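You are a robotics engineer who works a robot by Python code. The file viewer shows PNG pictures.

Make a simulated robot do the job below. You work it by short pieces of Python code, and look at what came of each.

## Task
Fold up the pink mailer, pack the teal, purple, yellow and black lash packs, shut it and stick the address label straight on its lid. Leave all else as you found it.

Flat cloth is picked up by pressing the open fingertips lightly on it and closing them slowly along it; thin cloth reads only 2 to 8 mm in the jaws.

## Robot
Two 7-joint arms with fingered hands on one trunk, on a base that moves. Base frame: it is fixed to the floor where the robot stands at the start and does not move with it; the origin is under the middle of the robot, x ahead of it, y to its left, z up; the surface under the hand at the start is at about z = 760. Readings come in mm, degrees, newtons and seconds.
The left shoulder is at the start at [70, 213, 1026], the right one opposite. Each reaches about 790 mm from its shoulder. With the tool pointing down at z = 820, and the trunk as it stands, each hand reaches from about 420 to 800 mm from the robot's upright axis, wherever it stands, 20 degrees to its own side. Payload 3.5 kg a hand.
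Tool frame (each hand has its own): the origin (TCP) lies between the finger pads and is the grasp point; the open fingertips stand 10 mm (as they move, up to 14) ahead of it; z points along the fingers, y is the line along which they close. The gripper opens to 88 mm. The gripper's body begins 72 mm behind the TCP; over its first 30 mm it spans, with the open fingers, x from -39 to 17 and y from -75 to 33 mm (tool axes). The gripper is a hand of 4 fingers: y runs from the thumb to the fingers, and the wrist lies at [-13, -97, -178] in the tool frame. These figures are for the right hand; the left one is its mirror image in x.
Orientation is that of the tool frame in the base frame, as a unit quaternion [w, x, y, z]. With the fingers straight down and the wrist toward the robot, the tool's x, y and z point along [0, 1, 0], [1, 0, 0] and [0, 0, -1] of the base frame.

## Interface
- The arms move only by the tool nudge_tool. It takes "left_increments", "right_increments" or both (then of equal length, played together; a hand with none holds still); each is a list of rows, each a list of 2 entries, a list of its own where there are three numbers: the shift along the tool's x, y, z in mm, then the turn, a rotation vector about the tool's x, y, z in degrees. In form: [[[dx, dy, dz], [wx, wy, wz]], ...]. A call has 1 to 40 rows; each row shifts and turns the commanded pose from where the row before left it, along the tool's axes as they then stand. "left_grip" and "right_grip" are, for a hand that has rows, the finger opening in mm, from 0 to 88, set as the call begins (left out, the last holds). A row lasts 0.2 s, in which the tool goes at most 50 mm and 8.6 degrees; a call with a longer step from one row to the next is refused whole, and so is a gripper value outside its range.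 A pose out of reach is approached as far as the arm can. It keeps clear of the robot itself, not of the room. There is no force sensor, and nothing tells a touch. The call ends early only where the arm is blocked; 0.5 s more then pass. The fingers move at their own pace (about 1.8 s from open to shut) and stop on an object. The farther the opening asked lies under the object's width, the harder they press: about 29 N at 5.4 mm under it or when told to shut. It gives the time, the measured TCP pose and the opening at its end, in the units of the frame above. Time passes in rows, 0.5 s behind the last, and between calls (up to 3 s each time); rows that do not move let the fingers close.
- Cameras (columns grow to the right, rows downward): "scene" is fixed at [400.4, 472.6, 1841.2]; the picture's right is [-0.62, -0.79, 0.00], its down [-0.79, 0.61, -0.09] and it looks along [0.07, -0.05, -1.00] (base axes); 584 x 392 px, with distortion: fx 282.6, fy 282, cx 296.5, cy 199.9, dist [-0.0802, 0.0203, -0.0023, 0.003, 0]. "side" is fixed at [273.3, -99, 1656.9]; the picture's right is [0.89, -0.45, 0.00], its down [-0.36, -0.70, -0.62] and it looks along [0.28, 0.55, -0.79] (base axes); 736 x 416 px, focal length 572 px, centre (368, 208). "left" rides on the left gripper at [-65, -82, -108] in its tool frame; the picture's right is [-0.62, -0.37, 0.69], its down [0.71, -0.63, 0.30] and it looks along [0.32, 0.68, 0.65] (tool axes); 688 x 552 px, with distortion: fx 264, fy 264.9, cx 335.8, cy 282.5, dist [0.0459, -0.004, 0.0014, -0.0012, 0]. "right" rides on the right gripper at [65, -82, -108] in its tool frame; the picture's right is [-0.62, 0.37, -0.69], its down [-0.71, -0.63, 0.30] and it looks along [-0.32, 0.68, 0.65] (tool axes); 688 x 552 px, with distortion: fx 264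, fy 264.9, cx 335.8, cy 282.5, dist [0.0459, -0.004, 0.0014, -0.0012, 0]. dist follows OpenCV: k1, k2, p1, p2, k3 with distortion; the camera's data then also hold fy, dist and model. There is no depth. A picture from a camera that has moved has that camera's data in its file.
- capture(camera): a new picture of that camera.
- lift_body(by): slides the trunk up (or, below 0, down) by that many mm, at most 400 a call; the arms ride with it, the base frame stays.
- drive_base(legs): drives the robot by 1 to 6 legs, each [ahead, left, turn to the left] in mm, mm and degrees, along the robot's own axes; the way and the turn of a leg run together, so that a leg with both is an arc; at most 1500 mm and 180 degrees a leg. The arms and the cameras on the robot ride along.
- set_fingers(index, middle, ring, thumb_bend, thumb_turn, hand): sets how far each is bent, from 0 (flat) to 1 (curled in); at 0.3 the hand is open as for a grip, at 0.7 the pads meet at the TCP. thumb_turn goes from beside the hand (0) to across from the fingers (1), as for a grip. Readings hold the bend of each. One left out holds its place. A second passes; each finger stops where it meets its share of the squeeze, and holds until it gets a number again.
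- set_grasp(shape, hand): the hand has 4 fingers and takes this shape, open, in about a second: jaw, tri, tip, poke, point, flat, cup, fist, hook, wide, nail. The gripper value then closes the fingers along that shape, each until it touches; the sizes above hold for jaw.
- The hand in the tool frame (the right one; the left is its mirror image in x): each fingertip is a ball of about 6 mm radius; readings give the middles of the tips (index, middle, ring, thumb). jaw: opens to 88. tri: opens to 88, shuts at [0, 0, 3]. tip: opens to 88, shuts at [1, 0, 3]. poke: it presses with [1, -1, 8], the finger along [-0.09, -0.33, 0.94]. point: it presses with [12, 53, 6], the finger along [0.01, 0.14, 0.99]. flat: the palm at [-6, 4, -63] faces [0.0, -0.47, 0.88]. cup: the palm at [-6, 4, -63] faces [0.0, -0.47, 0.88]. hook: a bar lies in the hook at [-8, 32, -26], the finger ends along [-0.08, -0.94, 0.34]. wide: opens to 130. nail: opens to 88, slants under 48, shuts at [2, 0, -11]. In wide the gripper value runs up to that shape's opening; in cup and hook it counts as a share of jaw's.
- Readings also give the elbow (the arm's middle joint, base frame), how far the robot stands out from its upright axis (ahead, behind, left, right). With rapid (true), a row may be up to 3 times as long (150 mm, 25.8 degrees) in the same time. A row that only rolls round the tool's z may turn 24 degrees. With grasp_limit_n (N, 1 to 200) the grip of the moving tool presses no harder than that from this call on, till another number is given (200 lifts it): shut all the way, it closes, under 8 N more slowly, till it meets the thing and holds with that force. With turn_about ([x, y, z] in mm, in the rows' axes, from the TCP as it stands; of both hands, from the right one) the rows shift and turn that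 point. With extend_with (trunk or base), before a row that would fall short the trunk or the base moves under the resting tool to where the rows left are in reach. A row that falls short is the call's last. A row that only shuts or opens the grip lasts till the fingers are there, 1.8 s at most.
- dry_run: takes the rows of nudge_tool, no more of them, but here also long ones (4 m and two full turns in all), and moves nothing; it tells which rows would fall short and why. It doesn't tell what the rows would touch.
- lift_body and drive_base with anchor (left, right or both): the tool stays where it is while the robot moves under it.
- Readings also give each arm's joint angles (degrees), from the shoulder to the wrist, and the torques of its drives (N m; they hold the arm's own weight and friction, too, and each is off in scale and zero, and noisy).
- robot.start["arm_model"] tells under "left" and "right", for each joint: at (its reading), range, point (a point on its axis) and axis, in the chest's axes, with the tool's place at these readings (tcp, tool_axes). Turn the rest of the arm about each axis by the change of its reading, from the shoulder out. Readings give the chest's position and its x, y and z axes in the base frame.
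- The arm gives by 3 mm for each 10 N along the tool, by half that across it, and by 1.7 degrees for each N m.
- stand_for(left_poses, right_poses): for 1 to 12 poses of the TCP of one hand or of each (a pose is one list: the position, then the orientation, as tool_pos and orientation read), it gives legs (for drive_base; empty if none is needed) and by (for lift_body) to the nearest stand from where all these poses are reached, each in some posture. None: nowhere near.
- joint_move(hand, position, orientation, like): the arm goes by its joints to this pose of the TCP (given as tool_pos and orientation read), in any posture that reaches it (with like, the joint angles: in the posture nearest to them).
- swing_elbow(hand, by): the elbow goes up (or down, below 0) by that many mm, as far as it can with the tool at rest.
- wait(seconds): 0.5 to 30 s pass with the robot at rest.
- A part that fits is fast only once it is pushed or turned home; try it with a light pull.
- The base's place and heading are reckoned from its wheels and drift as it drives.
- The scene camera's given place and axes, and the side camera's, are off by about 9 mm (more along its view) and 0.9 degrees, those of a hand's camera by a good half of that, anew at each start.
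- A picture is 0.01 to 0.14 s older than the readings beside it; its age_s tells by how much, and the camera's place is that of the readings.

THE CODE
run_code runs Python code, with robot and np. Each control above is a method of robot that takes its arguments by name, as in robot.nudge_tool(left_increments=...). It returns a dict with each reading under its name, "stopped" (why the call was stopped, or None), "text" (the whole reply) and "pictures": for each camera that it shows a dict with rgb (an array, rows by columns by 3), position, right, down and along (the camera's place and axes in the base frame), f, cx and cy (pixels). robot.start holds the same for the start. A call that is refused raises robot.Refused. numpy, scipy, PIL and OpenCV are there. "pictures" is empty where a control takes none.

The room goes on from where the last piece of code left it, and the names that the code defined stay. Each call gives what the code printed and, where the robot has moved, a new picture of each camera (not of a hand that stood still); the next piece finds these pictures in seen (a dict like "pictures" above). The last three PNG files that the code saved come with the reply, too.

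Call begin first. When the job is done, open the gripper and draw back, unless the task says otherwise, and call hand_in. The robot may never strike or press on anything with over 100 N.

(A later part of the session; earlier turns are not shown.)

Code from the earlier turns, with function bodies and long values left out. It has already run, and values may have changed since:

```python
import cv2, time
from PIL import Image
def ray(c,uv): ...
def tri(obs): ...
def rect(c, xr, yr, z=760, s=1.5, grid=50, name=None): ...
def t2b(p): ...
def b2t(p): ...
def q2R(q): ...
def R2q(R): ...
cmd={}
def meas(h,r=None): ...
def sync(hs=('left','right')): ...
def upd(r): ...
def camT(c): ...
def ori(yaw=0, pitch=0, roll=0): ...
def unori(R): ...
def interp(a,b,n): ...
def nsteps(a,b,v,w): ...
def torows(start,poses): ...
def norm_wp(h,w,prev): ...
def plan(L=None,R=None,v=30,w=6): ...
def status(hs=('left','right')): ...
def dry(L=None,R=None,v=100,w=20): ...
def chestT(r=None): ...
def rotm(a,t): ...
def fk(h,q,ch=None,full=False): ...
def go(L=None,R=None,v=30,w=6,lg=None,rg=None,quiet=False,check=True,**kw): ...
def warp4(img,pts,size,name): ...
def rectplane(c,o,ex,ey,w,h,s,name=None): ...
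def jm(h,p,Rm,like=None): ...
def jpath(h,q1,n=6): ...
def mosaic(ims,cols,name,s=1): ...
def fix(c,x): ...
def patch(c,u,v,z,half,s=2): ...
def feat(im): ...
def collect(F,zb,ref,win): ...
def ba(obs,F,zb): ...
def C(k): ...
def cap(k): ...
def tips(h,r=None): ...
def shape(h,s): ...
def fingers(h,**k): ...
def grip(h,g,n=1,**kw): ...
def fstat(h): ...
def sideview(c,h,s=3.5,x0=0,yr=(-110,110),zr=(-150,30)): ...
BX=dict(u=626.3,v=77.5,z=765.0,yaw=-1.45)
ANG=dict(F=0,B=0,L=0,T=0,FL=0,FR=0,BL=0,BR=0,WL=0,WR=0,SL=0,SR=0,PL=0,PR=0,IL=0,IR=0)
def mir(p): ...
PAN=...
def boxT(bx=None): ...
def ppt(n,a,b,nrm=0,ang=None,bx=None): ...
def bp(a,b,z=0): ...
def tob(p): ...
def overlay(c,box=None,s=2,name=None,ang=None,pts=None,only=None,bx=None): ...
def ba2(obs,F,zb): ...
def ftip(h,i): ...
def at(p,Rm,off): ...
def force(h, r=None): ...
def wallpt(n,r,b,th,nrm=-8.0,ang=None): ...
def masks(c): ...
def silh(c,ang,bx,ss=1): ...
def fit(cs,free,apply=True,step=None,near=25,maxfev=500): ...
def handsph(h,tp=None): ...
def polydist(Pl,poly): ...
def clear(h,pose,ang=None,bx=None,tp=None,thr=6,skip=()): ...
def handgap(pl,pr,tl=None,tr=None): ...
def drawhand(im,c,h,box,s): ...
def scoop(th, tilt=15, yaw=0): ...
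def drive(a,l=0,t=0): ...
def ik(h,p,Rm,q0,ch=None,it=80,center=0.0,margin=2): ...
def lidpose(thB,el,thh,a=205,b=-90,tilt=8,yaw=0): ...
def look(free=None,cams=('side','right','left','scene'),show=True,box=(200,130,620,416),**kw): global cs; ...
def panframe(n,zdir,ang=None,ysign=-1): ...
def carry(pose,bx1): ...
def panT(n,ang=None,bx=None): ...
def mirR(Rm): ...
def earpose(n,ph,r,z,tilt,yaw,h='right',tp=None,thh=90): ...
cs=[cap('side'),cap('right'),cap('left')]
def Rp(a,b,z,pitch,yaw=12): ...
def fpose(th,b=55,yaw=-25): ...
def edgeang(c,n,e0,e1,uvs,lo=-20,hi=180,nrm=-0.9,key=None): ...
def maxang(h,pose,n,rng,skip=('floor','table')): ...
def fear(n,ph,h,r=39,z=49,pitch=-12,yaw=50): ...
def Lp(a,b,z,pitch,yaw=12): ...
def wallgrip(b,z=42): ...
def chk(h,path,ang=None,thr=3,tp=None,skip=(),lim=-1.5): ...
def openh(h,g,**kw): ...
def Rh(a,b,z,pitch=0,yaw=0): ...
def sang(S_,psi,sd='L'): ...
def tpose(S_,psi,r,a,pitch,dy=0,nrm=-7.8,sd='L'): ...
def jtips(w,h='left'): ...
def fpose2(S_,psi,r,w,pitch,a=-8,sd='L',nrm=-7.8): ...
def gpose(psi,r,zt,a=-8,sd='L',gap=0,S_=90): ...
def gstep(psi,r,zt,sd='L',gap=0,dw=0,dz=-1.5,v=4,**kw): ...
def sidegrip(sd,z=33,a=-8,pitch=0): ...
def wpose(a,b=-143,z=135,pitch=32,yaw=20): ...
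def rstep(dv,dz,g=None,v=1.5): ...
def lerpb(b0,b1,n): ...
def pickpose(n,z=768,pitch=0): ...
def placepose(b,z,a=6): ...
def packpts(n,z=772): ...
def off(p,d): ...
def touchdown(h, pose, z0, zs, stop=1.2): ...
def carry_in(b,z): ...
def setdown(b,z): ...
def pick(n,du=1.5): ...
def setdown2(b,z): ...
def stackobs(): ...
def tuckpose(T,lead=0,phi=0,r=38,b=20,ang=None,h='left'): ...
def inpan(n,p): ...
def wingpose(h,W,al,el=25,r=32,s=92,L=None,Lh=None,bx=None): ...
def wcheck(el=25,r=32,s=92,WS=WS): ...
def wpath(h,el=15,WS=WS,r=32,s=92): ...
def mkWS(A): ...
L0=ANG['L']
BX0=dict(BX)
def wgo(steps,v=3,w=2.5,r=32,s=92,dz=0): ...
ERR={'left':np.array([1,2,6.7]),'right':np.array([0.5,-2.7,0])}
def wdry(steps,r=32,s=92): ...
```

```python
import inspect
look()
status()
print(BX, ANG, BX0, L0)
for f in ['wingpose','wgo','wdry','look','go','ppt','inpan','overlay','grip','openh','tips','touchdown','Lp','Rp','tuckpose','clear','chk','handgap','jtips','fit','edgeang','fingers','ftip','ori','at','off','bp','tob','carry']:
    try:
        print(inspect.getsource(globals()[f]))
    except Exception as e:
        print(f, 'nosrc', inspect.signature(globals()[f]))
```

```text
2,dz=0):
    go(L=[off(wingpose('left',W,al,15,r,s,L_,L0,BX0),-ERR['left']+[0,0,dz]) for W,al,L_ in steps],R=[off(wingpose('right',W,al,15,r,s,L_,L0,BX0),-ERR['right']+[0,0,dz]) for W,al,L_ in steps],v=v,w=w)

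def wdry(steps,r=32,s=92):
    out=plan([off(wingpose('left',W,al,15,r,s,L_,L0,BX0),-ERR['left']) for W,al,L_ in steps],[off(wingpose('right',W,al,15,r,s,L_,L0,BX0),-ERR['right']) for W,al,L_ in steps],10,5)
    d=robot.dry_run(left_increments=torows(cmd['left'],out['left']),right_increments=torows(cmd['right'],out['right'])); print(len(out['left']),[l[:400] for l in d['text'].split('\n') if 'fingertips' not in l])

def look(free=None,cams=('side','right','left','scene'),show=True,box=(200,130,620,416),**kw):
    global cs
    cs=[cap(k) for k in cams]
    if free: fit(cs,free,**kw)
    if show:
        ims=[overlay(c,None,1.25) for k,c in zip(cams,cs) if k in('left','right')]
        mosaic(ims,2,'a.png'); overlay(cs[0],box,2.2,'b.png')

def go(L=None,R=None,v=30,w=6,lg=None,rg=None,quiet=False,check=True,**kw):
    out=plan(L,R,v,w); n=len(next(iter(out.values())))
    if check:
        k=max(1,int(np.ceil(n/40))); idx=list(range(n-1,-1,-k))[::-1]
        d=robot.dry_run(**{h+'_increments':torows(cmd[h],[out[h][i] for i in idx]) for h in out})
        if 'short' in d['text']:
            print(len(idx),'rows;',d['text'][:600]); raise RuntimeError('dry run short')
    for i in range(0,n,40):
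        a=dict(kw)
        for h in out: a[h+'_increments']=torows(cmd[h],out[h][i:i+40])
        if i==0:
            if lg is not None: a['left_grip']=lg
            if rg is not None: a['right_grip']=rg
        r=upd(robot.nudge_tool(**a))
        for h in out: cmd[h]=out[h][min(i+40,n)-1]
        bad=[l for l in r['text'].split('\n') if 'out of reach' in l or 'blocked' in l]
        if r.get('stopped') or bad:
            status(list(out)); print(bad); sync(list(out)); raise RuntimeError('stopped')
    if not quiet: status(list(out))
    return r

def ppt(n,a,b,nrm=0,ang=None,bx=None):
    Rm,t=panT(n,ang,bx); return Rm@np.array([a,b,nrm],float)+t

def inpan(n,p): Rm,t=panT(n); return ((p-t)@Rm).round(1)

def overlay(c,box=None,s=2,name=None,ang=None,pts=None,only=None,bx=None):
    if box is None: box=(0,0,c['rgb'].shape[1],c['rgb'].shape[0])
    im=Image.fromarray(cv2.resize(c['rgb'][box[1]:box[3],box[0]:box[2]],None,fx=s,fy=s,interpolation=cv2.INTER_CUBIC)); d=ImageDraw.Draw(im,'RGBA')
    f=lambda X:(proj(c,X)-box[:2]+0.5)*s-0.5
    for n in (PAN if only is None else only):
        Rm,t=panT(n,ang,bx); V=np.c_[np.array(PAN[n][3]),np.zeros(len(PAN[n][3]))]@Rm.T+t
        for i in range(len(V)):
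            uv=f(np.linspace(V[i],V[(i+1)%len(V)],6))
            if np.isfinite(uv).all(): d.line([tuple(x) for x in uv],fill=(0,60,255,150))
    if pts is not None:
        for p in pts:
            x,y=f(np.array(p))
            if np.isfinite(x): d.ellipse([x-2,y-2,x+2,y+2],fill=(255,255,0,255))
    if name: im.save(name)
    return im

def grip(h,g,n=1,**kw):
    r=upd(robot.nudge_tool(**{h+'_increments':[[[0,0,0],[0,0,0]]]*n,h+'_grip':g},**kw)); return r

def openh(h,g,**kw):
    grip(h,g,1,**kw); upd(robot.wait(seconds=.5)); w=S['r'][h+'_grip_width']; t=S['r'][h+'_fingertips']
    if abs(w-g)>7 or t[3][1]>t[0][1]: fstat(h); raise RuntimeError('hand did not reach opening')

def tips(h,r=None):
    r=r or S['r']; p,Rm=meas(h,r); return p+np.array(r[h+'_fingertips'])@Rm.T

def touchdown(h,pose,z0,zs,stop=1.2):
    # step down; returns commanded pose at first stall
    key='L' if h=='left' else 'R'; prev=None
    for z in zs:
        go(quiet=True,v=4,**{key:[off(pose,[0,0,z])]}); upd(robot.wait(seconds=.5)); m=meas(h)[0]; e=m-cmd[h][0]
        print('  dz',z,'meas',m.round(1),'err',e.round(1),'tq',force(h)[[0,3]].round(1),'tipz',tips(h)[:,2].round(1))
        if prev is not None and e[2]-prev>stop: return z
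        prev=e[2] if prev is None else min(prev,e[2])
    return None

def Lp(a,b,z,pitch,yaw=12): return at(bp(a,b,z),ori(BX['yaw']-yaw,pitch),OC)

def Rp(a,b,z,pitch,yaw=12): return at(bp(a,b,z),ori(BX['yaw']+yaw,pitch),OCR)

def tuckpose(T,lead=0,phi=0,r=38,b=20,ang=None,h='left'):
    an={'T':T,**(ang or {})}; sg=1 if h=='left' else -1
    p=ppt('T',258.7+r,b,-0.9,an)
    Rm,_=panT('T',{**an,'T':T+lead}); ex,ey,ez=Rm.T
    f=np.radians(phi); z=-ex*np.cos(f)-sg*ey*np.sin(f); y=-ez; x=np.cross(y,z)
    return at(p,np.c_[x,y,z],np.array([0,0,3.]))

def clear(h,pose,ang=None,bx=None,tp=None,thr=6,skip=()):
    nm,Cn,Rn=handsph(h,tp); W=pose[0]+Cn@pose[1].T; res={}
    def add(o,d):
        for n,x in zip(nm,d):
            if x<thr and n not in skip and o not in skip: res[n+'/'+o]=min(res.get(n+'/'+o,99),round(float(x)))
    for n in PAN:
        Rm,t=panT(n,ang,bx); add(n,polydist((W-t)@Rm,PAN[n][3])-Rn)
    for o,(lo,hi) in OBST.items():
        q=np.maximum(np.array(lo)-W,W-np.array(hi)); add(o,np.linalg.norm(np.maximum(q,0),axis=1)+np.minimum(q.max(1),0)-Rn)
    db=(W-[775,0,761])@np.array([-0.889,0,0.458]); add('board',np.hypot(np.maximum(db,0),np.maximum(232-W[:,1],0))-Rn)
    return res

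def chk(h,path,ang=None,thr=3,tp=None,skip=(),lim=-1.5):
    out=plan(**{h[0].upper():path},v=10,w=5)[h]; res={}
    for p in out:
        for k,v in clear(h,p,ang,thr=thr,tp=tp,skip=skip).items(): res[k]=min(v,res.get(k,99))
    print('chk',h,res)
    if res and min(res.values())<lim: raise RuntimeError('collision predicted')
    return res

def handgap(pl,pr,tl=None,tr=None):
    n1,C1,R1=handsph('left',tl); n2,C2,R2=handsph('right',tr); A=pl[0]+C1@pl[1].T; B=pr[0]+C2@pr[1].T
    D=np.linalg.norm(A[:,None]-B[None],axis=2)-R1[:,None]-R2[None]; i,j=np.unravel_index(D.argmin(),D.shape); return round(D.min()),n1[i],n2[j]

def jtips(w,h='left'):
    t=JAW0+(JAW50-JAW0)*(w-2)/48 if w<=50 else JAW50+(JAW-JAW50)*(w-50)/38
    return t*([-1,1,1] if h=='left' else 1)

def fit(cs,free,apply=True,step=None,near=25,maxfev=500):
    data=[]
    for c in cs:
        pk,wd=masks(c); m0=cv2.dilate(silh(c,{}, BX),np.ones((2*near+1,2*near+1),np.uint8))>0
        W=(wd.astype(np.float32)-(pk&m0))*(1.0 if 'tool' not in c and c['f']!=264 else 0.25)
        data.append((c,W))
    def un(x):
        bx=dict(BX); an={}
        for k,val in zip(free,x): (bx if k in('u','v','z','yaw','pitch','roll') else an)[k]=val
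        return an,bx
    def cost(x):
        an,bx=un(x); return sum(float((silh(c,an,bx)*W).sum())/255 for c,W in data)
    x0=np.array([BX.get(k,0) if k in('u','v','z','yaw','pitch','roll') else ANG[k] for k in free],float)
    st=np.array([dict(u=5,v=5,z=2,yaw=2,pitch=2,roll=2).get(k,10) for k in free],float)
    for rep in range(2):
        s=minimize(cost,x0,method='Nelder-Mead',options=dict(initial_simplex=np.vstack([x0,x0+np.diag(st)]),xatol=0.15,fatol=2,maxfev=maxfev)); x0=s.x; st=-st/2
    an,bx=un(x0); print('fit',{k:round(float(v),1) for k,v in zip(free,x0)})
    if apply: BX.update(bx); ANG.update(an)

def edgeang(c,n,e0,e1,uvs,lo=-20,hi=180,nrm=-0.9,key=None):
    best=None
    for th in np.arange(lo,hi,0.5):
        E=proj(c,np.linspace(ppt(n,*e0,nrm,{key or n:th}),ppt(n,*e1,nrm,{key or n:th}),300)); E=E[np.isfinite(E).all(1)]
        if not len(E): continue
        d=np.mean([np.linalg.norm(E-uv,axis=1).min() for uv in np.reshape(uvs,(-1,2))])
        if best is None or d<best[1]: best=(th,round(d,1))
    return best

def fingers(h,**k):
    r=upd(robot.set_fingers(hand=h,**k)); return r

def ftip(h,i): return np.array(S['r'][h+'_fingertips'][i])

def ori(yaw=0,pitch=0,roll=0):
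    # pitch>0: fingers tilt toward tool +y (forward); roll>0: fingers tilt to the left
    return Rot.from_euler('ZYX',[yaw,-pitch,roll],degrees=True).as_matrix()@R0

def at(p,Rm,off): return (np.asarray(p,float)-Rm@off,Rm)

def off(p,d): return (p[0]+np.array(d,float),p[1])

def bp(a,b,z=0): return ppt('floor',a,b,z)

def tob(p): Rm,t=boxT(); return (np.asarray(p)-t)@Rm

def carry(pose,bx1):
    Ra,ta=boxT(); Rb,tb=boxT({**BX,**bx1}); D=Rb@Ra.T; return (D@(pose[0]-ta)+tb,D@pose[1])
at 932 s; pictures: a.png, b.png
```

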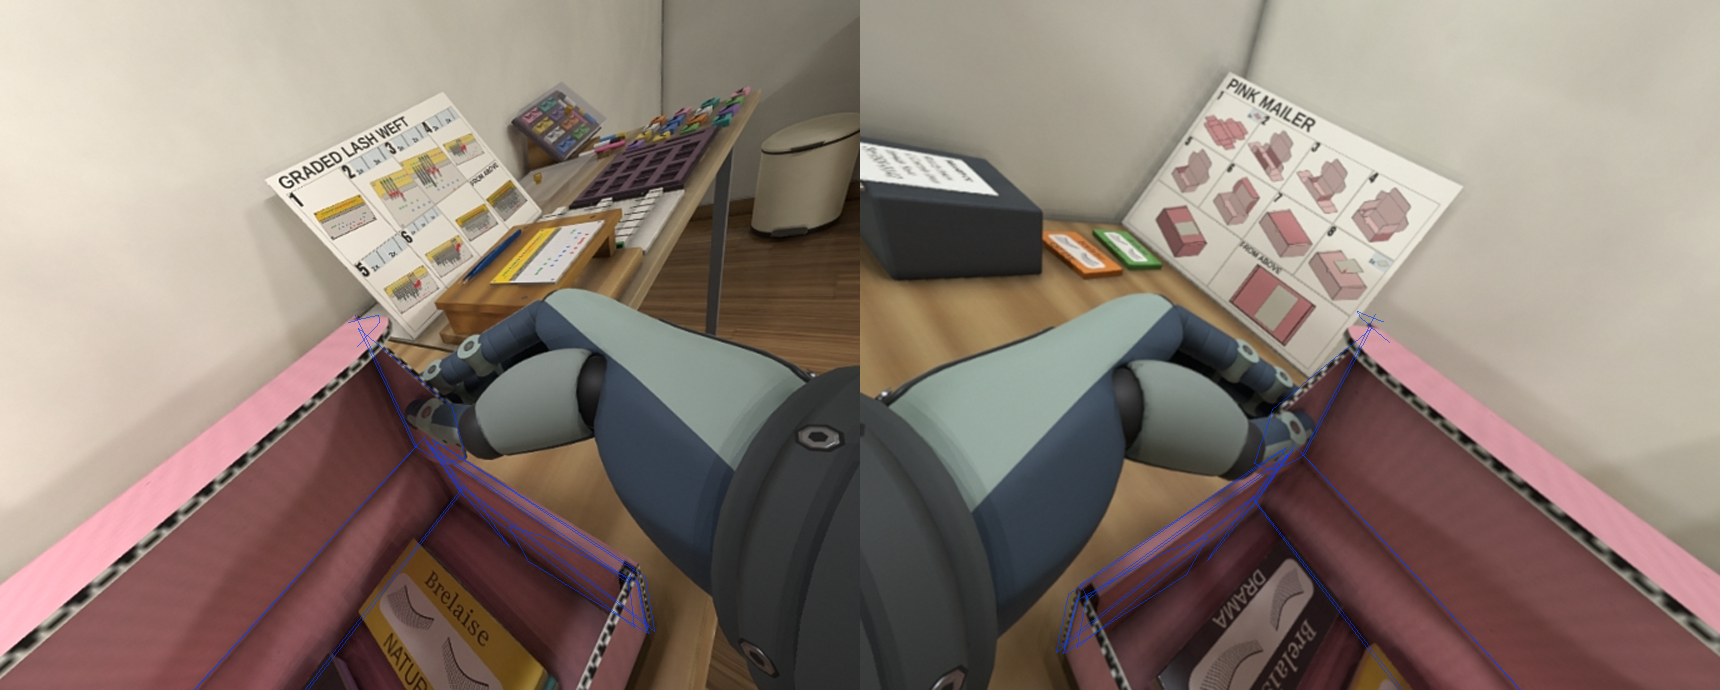

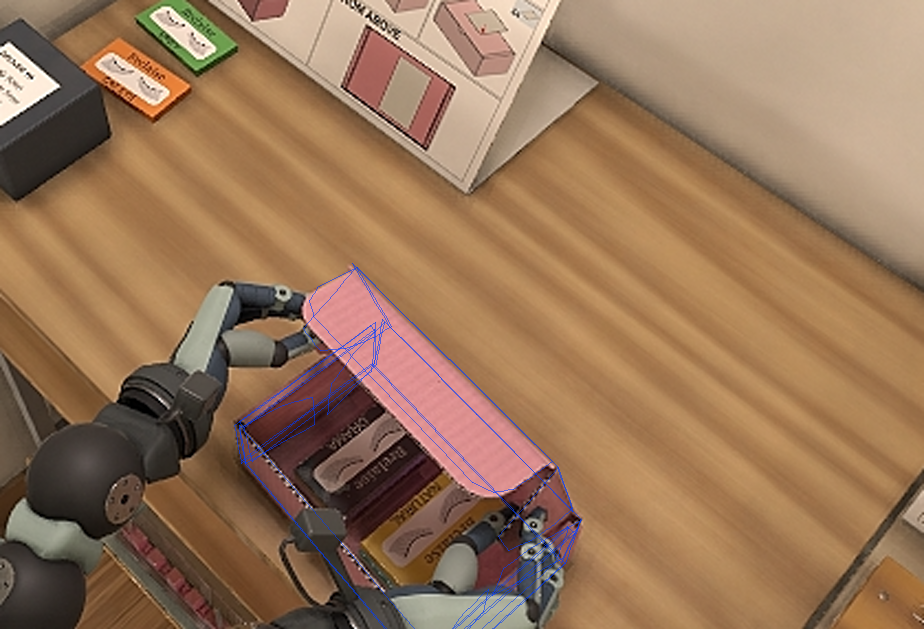

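```python
status()
print(BX, ANG, BX0, L0, ERR)
for n in PAN: print(n, PAN[n])
for h,n in (('left','WL'),('right','WR')):
    print(h,[inpan(n,t) for t in tips(h)])
    print([tob(t).round(1) for t in tips(h)])
```

```text
L [537.2 171.3 901.3] [ 61.7  -1.2 -72.5] err [-1.2  4.5  9.9] 0.6 g 0.0 J [4, 13, 125, 121, -75, 33, -119] elb [160. 329. 867.]
R [525.1 -24.6 900.2] [-70.3  -1.7  72.6] err [-0.7 -3.7  2.1] 1.5 g 0.0 J [-4, -2, 132, 119, -75, 21, -128] elb [ 123. -112.  863.]
{'u': np.float64(518.6854453585578), 'v': np.float64(73.51238857351635), 'z': 763.0, 'yaw': np.float64(-4.650712432431436)} {'F': 90, 'B': np.float64(82.65042237525753), 'L': np.float64(24.040730068699524), 'T': np.float64(58.77420916676705), 'FL': 98, 'FR': 99, 'BL': 101, 'BR': 101, 'WL': np.float64(88.04679234899683), 'WR': np.float64(89.70295788674255), 'SL': 90, 'SR': 90, 'PL': 90.0, 'PR': 90.0, 'IL': 90.0, 'IR': 90.0} {'u': np.float64(529.0084476848626), 'v': np.float64(72.86080003447053), 'z': 763.0, 'yaw': np.float64(-3.893704107819243)} 3.212034458252722 {'left': array([1. , 2. , 6.7]), 'right': array([ 0.5, -2.7,  0. ])}
floor (None, None, None, [(-65.7, -109), (65.7, -109), (65.7, 109), (-65.7, 109)])
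F ('floor', (-65.7, 0), (-1, 0), [(-65.7, -106), (-128.7, -106), (-128.7, 106), (-65.7, 106)])
B ('floor', (65.7, 0), (1, 0), [(65.7, -106), (131, -106), (131, 106), (65.7, 106)])
L ('B', (131, 0), (1, 0), [(131, -97.5), (258.7, -97.5), (258.7, 97.5), (131, 97.5)])
T ('L', (258.7, 0), (1, 0), [(258.7, -93), (294, -93), (306, -87), (312, -75), (312, 75), (306, 87), (294, 93), (258.7, 93)])
FL ('F', (0, 106), (0, 1), [(-67.5, 106), (-67.5, 168), (-112, 168), (-125, 143), (-127, 106)])
BL ('B', (0, 106), (0, 1), [(68.5, 106), (68.5, 168), (112, 168), (125, 143), (127, 106)])
WL ('L', (0, 97.5), (0, 1), [(131.5, 97.5), (138, 114), (158, 136), (186, 152), (233, 152), (251, 97.5)])
SL ('floor', (0, 109), (0, 1), [(-67.5, 109), (67.5, 109), (67.5, 172), (-67.5, 172)])
PL ('SL', (0, 172), (0, 1), [(-63, 172), (63, 172), (63, 178.5), (-63, 178.5)])
IL ('PL', (0, 178.5), (0, 1), [(-63, 178.5), (63, 178.5), (60.5, 240.5), (-60.5, 240.5)])
FR ('F', (0, -106), (0, -1), [(-67.5, -106), (-67.5, -168), (-112, -168), (-125, -143), (-127, -106)])
BR ('B', (0, -106), (0, -1), [(68.5, -106), (68.5, -168), (112, -168), (125, -143), (127, -106)])
WR ('L', (0, -97.5), (0, -1), [(131.5, -97.5), (138, -114), (158, -136), (186, -152), (233, -152), (251, -97.5)])
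SR ('floor', (0, -109), (0, -1), [(-67.5, -109), (67.5, -109), (67.5, -172), (-67.5, -172)])
PR ('SR', (0, -172), (0, -1), [(-63, -172), (63, -172), (63, -178.5), (-63, -178.5)])
IR ('PR', (0, -178.5), (0, -1), [(-63, -178.5), (63, -178.5), (60.5, -240.5), (-60.5, -240.5)])
left [array([221. , 130. ,  -4.9]), array([210.7, 137.6,  -5.6]), array([195.2, 138.9, -21.5]), array([221.1, 136.9,   5.9])]
[array([ 17.2, 102.5, 140.7]), array([ 12.9, 103.5, 128.6]), array([ 16.7, 119.4, 113.6]), array([ 10.2,  91.9, 138.7])]
right [array([ 220.6, -123.4,   -4. ]), array([ 205.6, -133.9,   -6. ]), array([ 193.1, -134.2,  -21.3]), array([ 219. , -133.6,    5.9])]
[array([  23.5, -100.6,  142.2]), array([  17.7, -102.7,  124.8]), array([  21.2, -118. ,  112.8]), array([ 14.1, -90.8, 137.6])]
at 932 s; pictures: none, as the robot has not moved
```

```python
def wrep():
    for h,n in (('left','WL'),('right','WR')):
        print(h,'pan',[inpan(n,t).tolist() for t in tips(h)[[0,1,3]]],'box',[tob(t).round(1).tolist() for t in tips(h)[[0,1,3]]])
B0=ANG['B']
wgo([(96,65,33),(96,65,42)],dz=-1)
look(['u','v','yaw','B','L','T'])
wrep()
```

```text
L [525.6 169.9 888.3] [ 61.4  -1.6 -71.6] err [-1.9  3.5 10.7] 0.4 g 0.0 J [2, 14, 124, 121, -75, 32, -117] elb [149. 332. 870.]
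R [513.9 -22.3 887. ] [-70.3  -1.9  72.1] err [-1.1 -3.3  2.7] 1.6 g 1.2 J [-5, -1, 130, 119, -75, 19, -126] elb [ 111. -116.  861.]
fit {'u': 521.6, 'v': 73.6, 'yaw': -4.3, 'B': 84.5, 'L': 33.2, 'T': 65.4}
left pan [[219.1, 128.7, -2.2], [209.4, 137.9, -2.4], [220.7, 135.6, 8.5]] box [[3.6, 99.8, 127.6], [-0.1, 100.3, 114.8], [-3.6, 89.3, 125.7]]
right pan [[216.9, -123.5, -4.7], [205.2, -136.8, -5.0], [217.2, -135.0, 8.2]] box [[9.2, -101.3, 128.1], [2.9, -101.7, 111.6], [-1.2, -88.5, 122.9]]
at 933 s; pictures: scene, right, left, side, a.png, b.png
```

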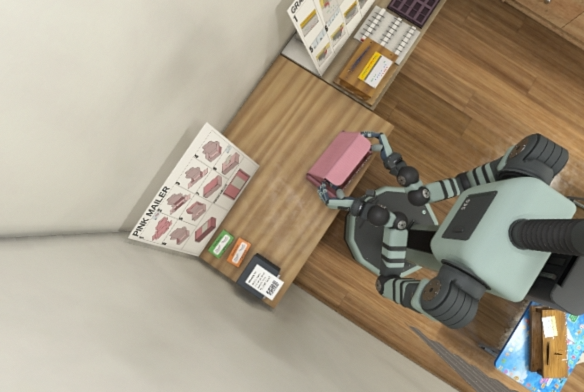

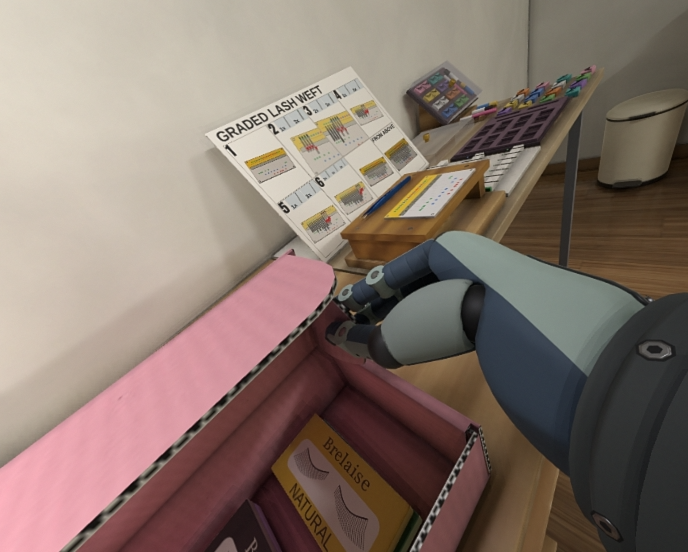

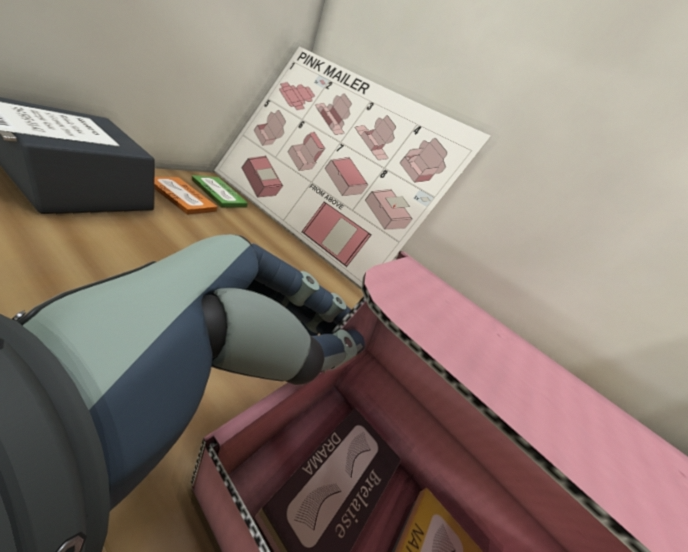

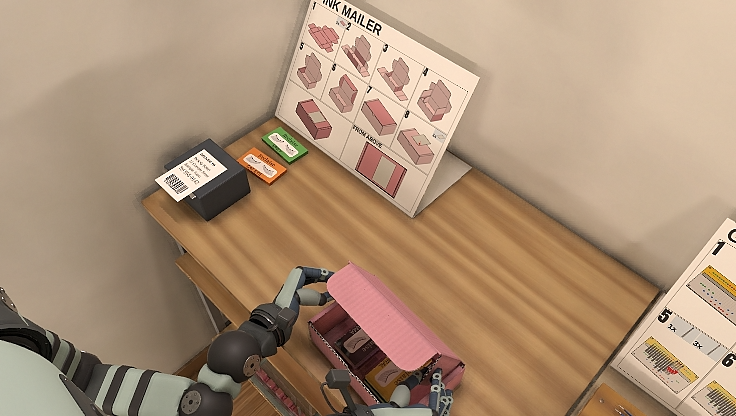

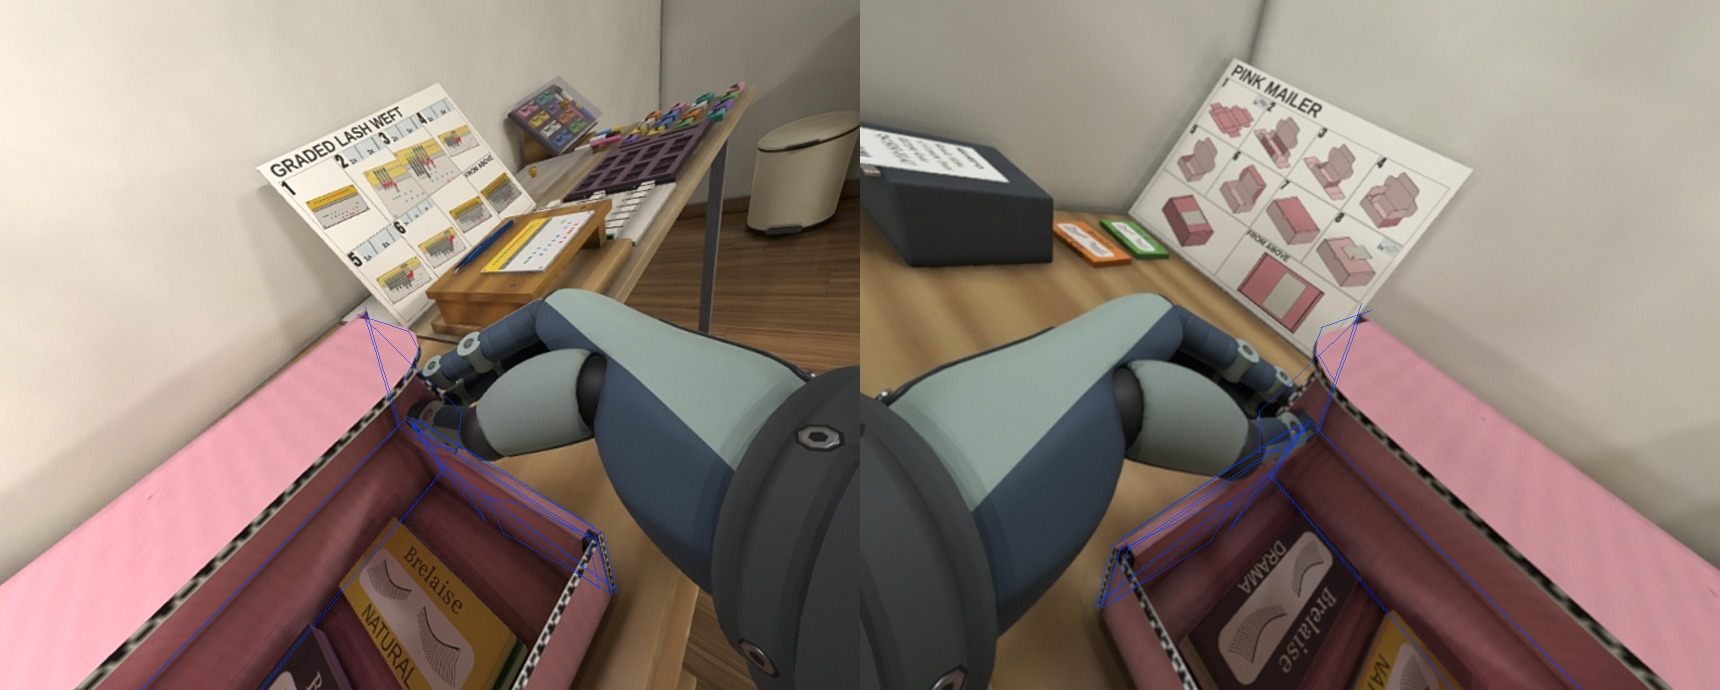

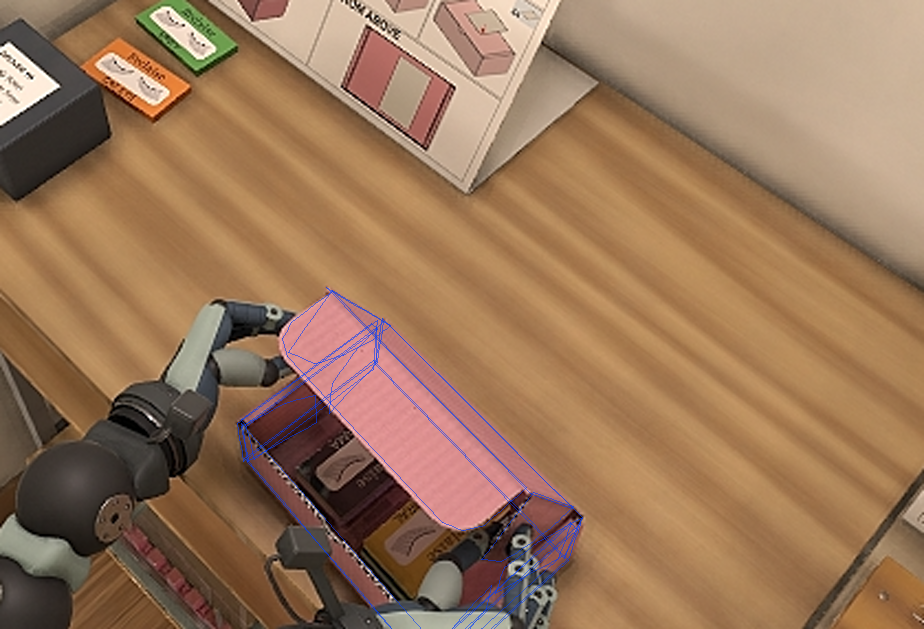

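```python
wgo([(96,65,46),(95,65,53)],dz=-1)
ANG['WL']=ANG['WR']=93
look(['u','v','yaw','B','L','T'])
wrep()
```

```text
L [513.5 171.7 866.4] [ 61.4  -1.2 -72.8] err [-1.1  3.9  7.5] 0.4 g 0.0 J [-1, 16, 123, 119, -73, 27, -111] elb [132. 344. 870.]
R [502.2 -19.8 867.9] [-70.2  -1.6  73.4] err [ 0.1 -1.1  2.3] 1.5 g 2.1 J [-8, 2, 129, 116, -73, 16, -120] elb [  99. -128.  859.]
fit {'u': 521.7, 'v': 73.7, 'yaw': -3.6, 'B': 85.3, 'L': 47.2, 'T': 60.8}
left pan [[215.0, 125.5, -6.2], [207.6, 137.3, -7.9], [218.7, 135.7, 3.7]] box [[-6.6, 101.2, 106.8], [-10.4, 102.3, 93.4], [-16.2, 90.8, 103.0]]
right pan [[215.3, -121.0, -5.3], [206.5, -136.9, -5.3], [217.5, -134.0, 5.7]] box [[-3.5, -100.5, 110.2], [-9.2, -99.8, 92.9], [-14.1, -88.9, 103.4]]
at 936 s; pictures: scene, right, left, side, a.png, b.png
```

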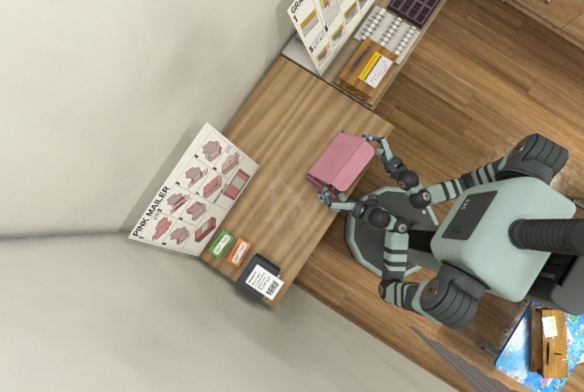

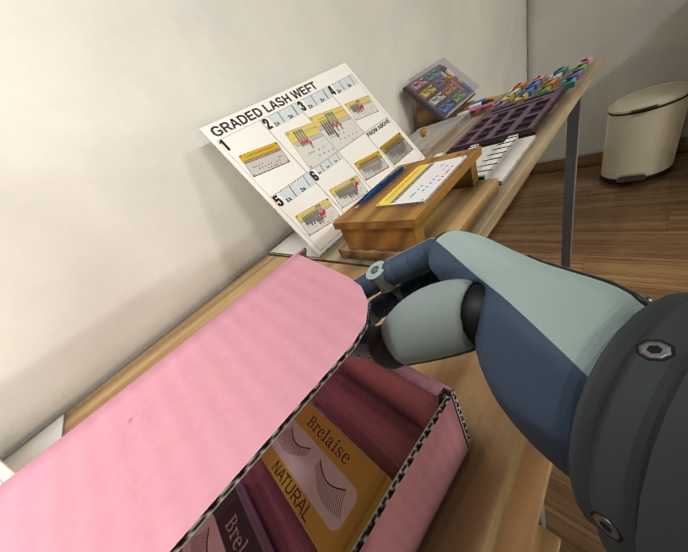

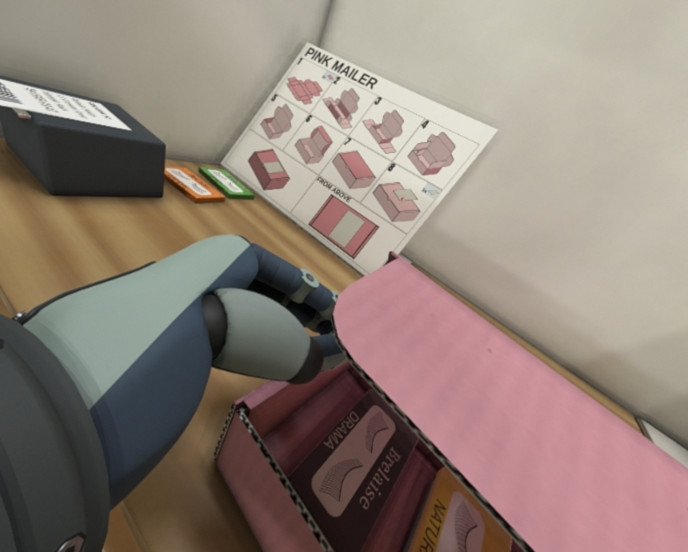

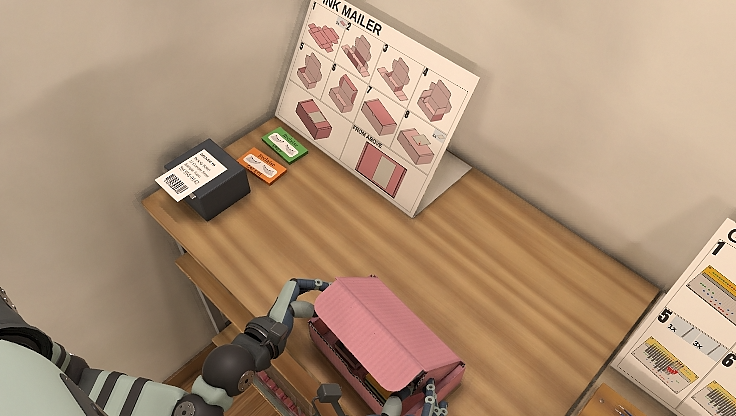

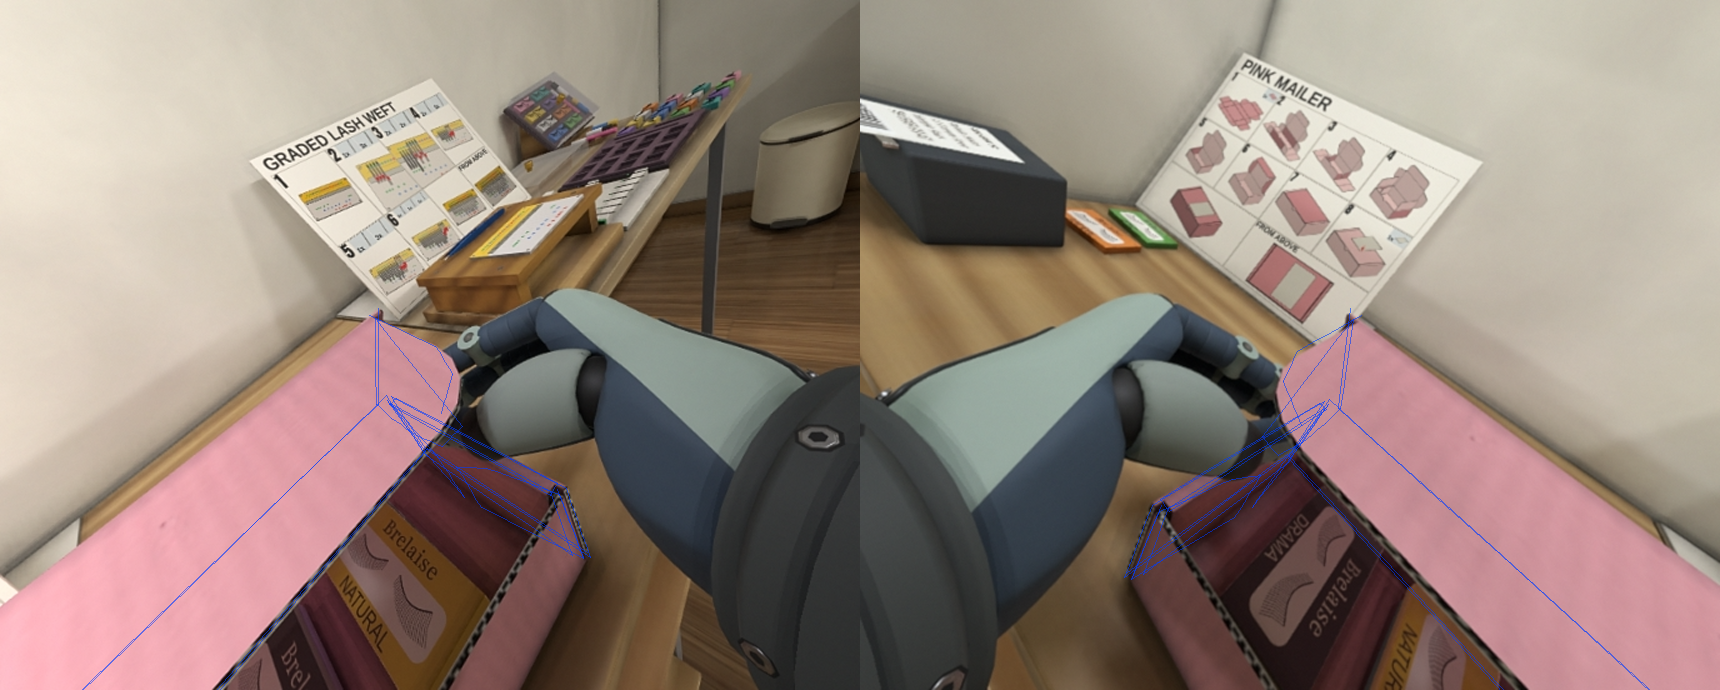

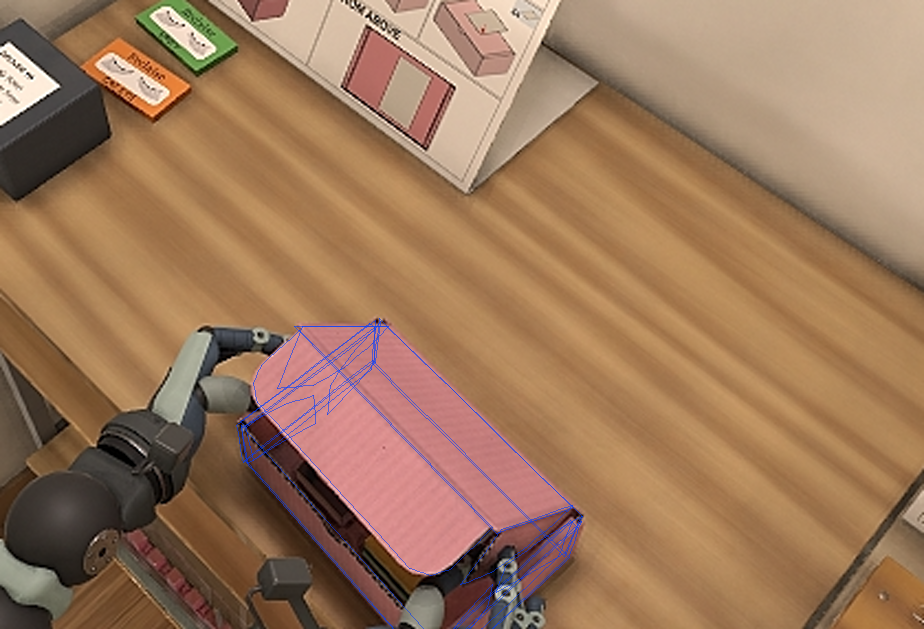

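```python
for h in ('left','right'):
    print(h,clear(h,meas(h),thr=12), tob(tips(h)[2]).round(1))
# predicted clearances for lower angles
def wp(h,W,L_,al=65,dz=-1): return off(wingpose(h,W,al,15,32,92,L_,L0,BX0),-ERR[h]+[0,0,dz])
for L_ in (58,62,66,70):
    for h in ('left','right'):
        p=wp(h,95,L_); m=meas(h); pp=(p[0]+m[0]-cmd[h][0],m[1])
        print(L_,'theta',round(180-ANG['B']-(ANG['L']+L_-53)),h,{k:v for k,v in clear(h,pp,{'L':ANG['L']+L_-53},thr=6).items() if k[-2:] not in('WL','WR')})
c=cs[0]
Image.fromarray(cv2.resize(c['rgb'][250:416,280:480],None,fx=6,fy=6,interpolation=cv2.INTER_CUBIC)).save('c.png')
wdry([(95,65,60),(95,65,68)])
```

```text
left {'index/WL': 5, 'indextip/WL': -2, 'middletip/WL': 0, 'middle/WL': 6, 'thumb/WL': 0, 'thumbtip/WL': -2} [ -4.1 128.6  77.6]
right {'index/WR': 4, 'indextip/WR': -3, 'middle/WR': 4, 'middletip/WR': -2, 'thumb/WR': 2, 'thumbtip/WR': 0} [  -2.6 -129.6   78.1]
58 theta 42 left {}
58 theta 42 right {}
62 theta 38 left {}
62 theta 38 right {}
66 theta 34 left {'middletip/SL': 4, 'middle/SL': 4, 'middletip/PL': 2, 'middle/PL': 4, 'middletip/IL': 2, 'middle/IL': 6}
66 theta 34 right {'thenar/T': 5, 'middle/SR': 4, 'middletip/SR': 6, 'middletip/PR': 2, 'middle/PR': 4, 'middletip/IR': 2, 'middle/IR': 4}
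70 theta 30 left {'middletip/FL': 3, 'middle/FL': 5, 'middle/SL': -3, 'middletip/SL': 0, 'middle/PL': -3, 'middletip/PL': -5, 'middletip/IL': -5, 'middle/IL': 1}
70 theta 30 right {'thenar/T': 3, 'middletip/FR': 3, 'middle/FR': 4, 'middle/SR': -2, 'middletip/SR': 2, 'middle/PR': -3, 'middletip/PR': -4, 'middle/IR': -2, 'middletip/IR': -4}
4 ['every row is in reach']
at 936 s; pictures: scene, side, c.png
```

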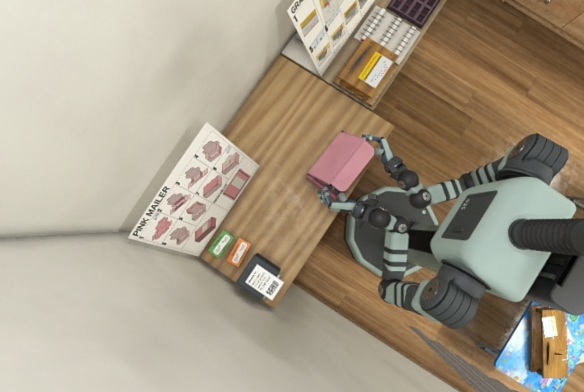

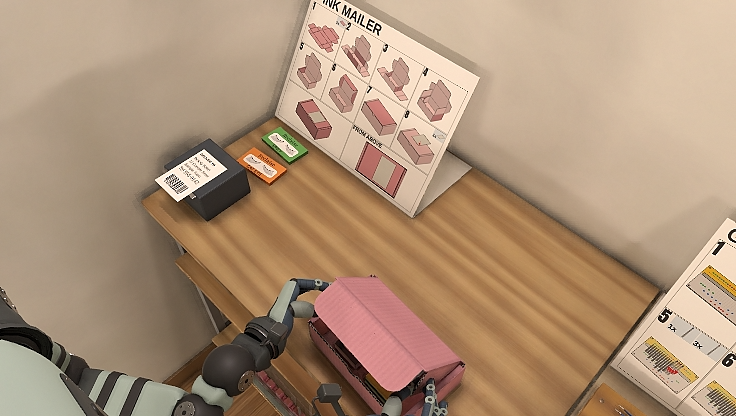

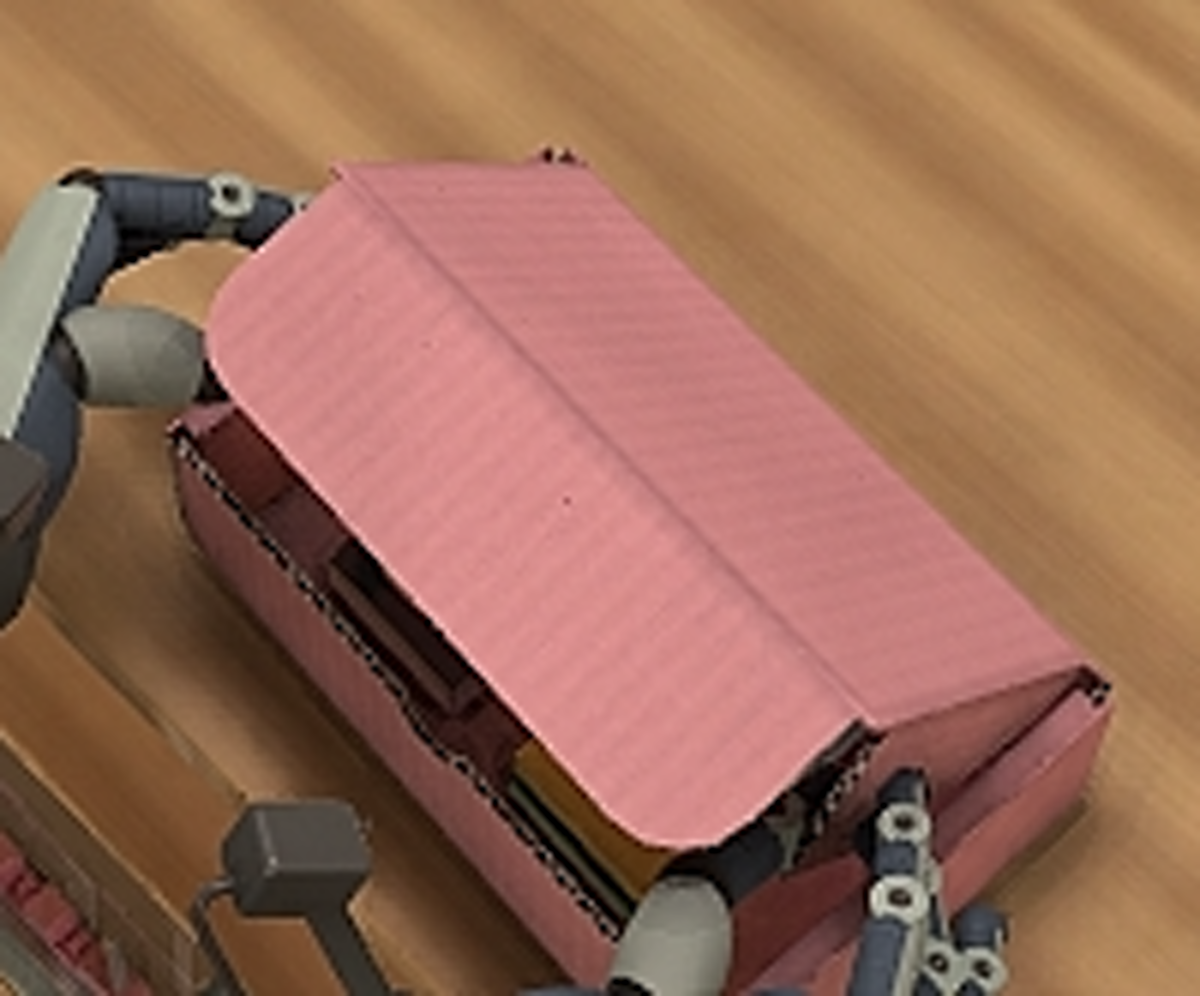

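```python
wgo([(95,65,58),(94,65,64)],dz=-1)
ANG['L']+=11
look(['u','v','yaw','B','L','T'])
wrep()
for h in ('left','right'): print(h,clear(h,meas(h),thr=8), tob(tips(h)[2]).round(1))
c=cs[0]
Image.fromarray(cv2.resize(c['rgb'][250:416,280:480],None,fx=6,fy=6,interpolation=cv2.INTER_CUBIC)).save('c.png')
```

```text
L [507.5 172.4 847.3] [ 61.4  -0.9 -73.5] err [-0.1  3.5  7.6] 0.4 g 0.0 J [-2, 18, 121, 115, -72, 24, -106] elb [126. 351. 871.]
R [494.  -21.  847.9] [-69.7  -0.9  74.1] err [-1.  -2.2  1.5] 1.0 g 2.7 J [-10, 4, 128, 112, -72, 13, -114] elb [  94. -138.  862.]
fit {'u': 522.4, 'v': 73.2, 'yaw': -3.4, 'B': 86.0, 'L': 59.6, 'T': 58.2}
left pan [[212.9, 124.7, -6.9], [208.2, 137.8, -8.7], [218.6, 133.9, 3.0]] box [[-12.9, 102.0, 87.8], [-16.4, 103.1, 74.3], [-22.5, 91.6, 83.9]]
right pan [[214.3, -122.5, -6.4], [210.1, -140.5, -6.5], [219.0, -134.9, 4.5]] box [[-12.8, -101.6, 90.4], [-19.5, -100.8, 73.2], [-23.3, -90.0, 83.3]]
left {'indextip/WL': -1, 'index/WL': 6, 'middletip/WL': 1, 'middle/WL': 7, 'thumb/WL': 0, 'thumbtip/WL': -3, 'middletip/SL': 7, 'middle/SL': 7, 'middletip/PL': 6, 'middle/PL': 8, 'middletip/IL': 5} [ -9.8 129.4  58.7]
right {'thenar/T': 6, 'indextip/WR': -1, 'index/WR': 5, 'middletip/WR': -1, 'middle/WR': 5, 'thumb/WR': 1, 'thumbtip/WR': -1, 'middletip/SR': 7, 'middle/SR': 6, 'middletip/PR': 5, 'middle/PR': 6, 'middletip/IR': 4, 'middle/IR': 7} [ -11.3 -130.9   58.5]
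at 938 s; pictures: scene, right, left, side, a.png, b.png, c.png
```

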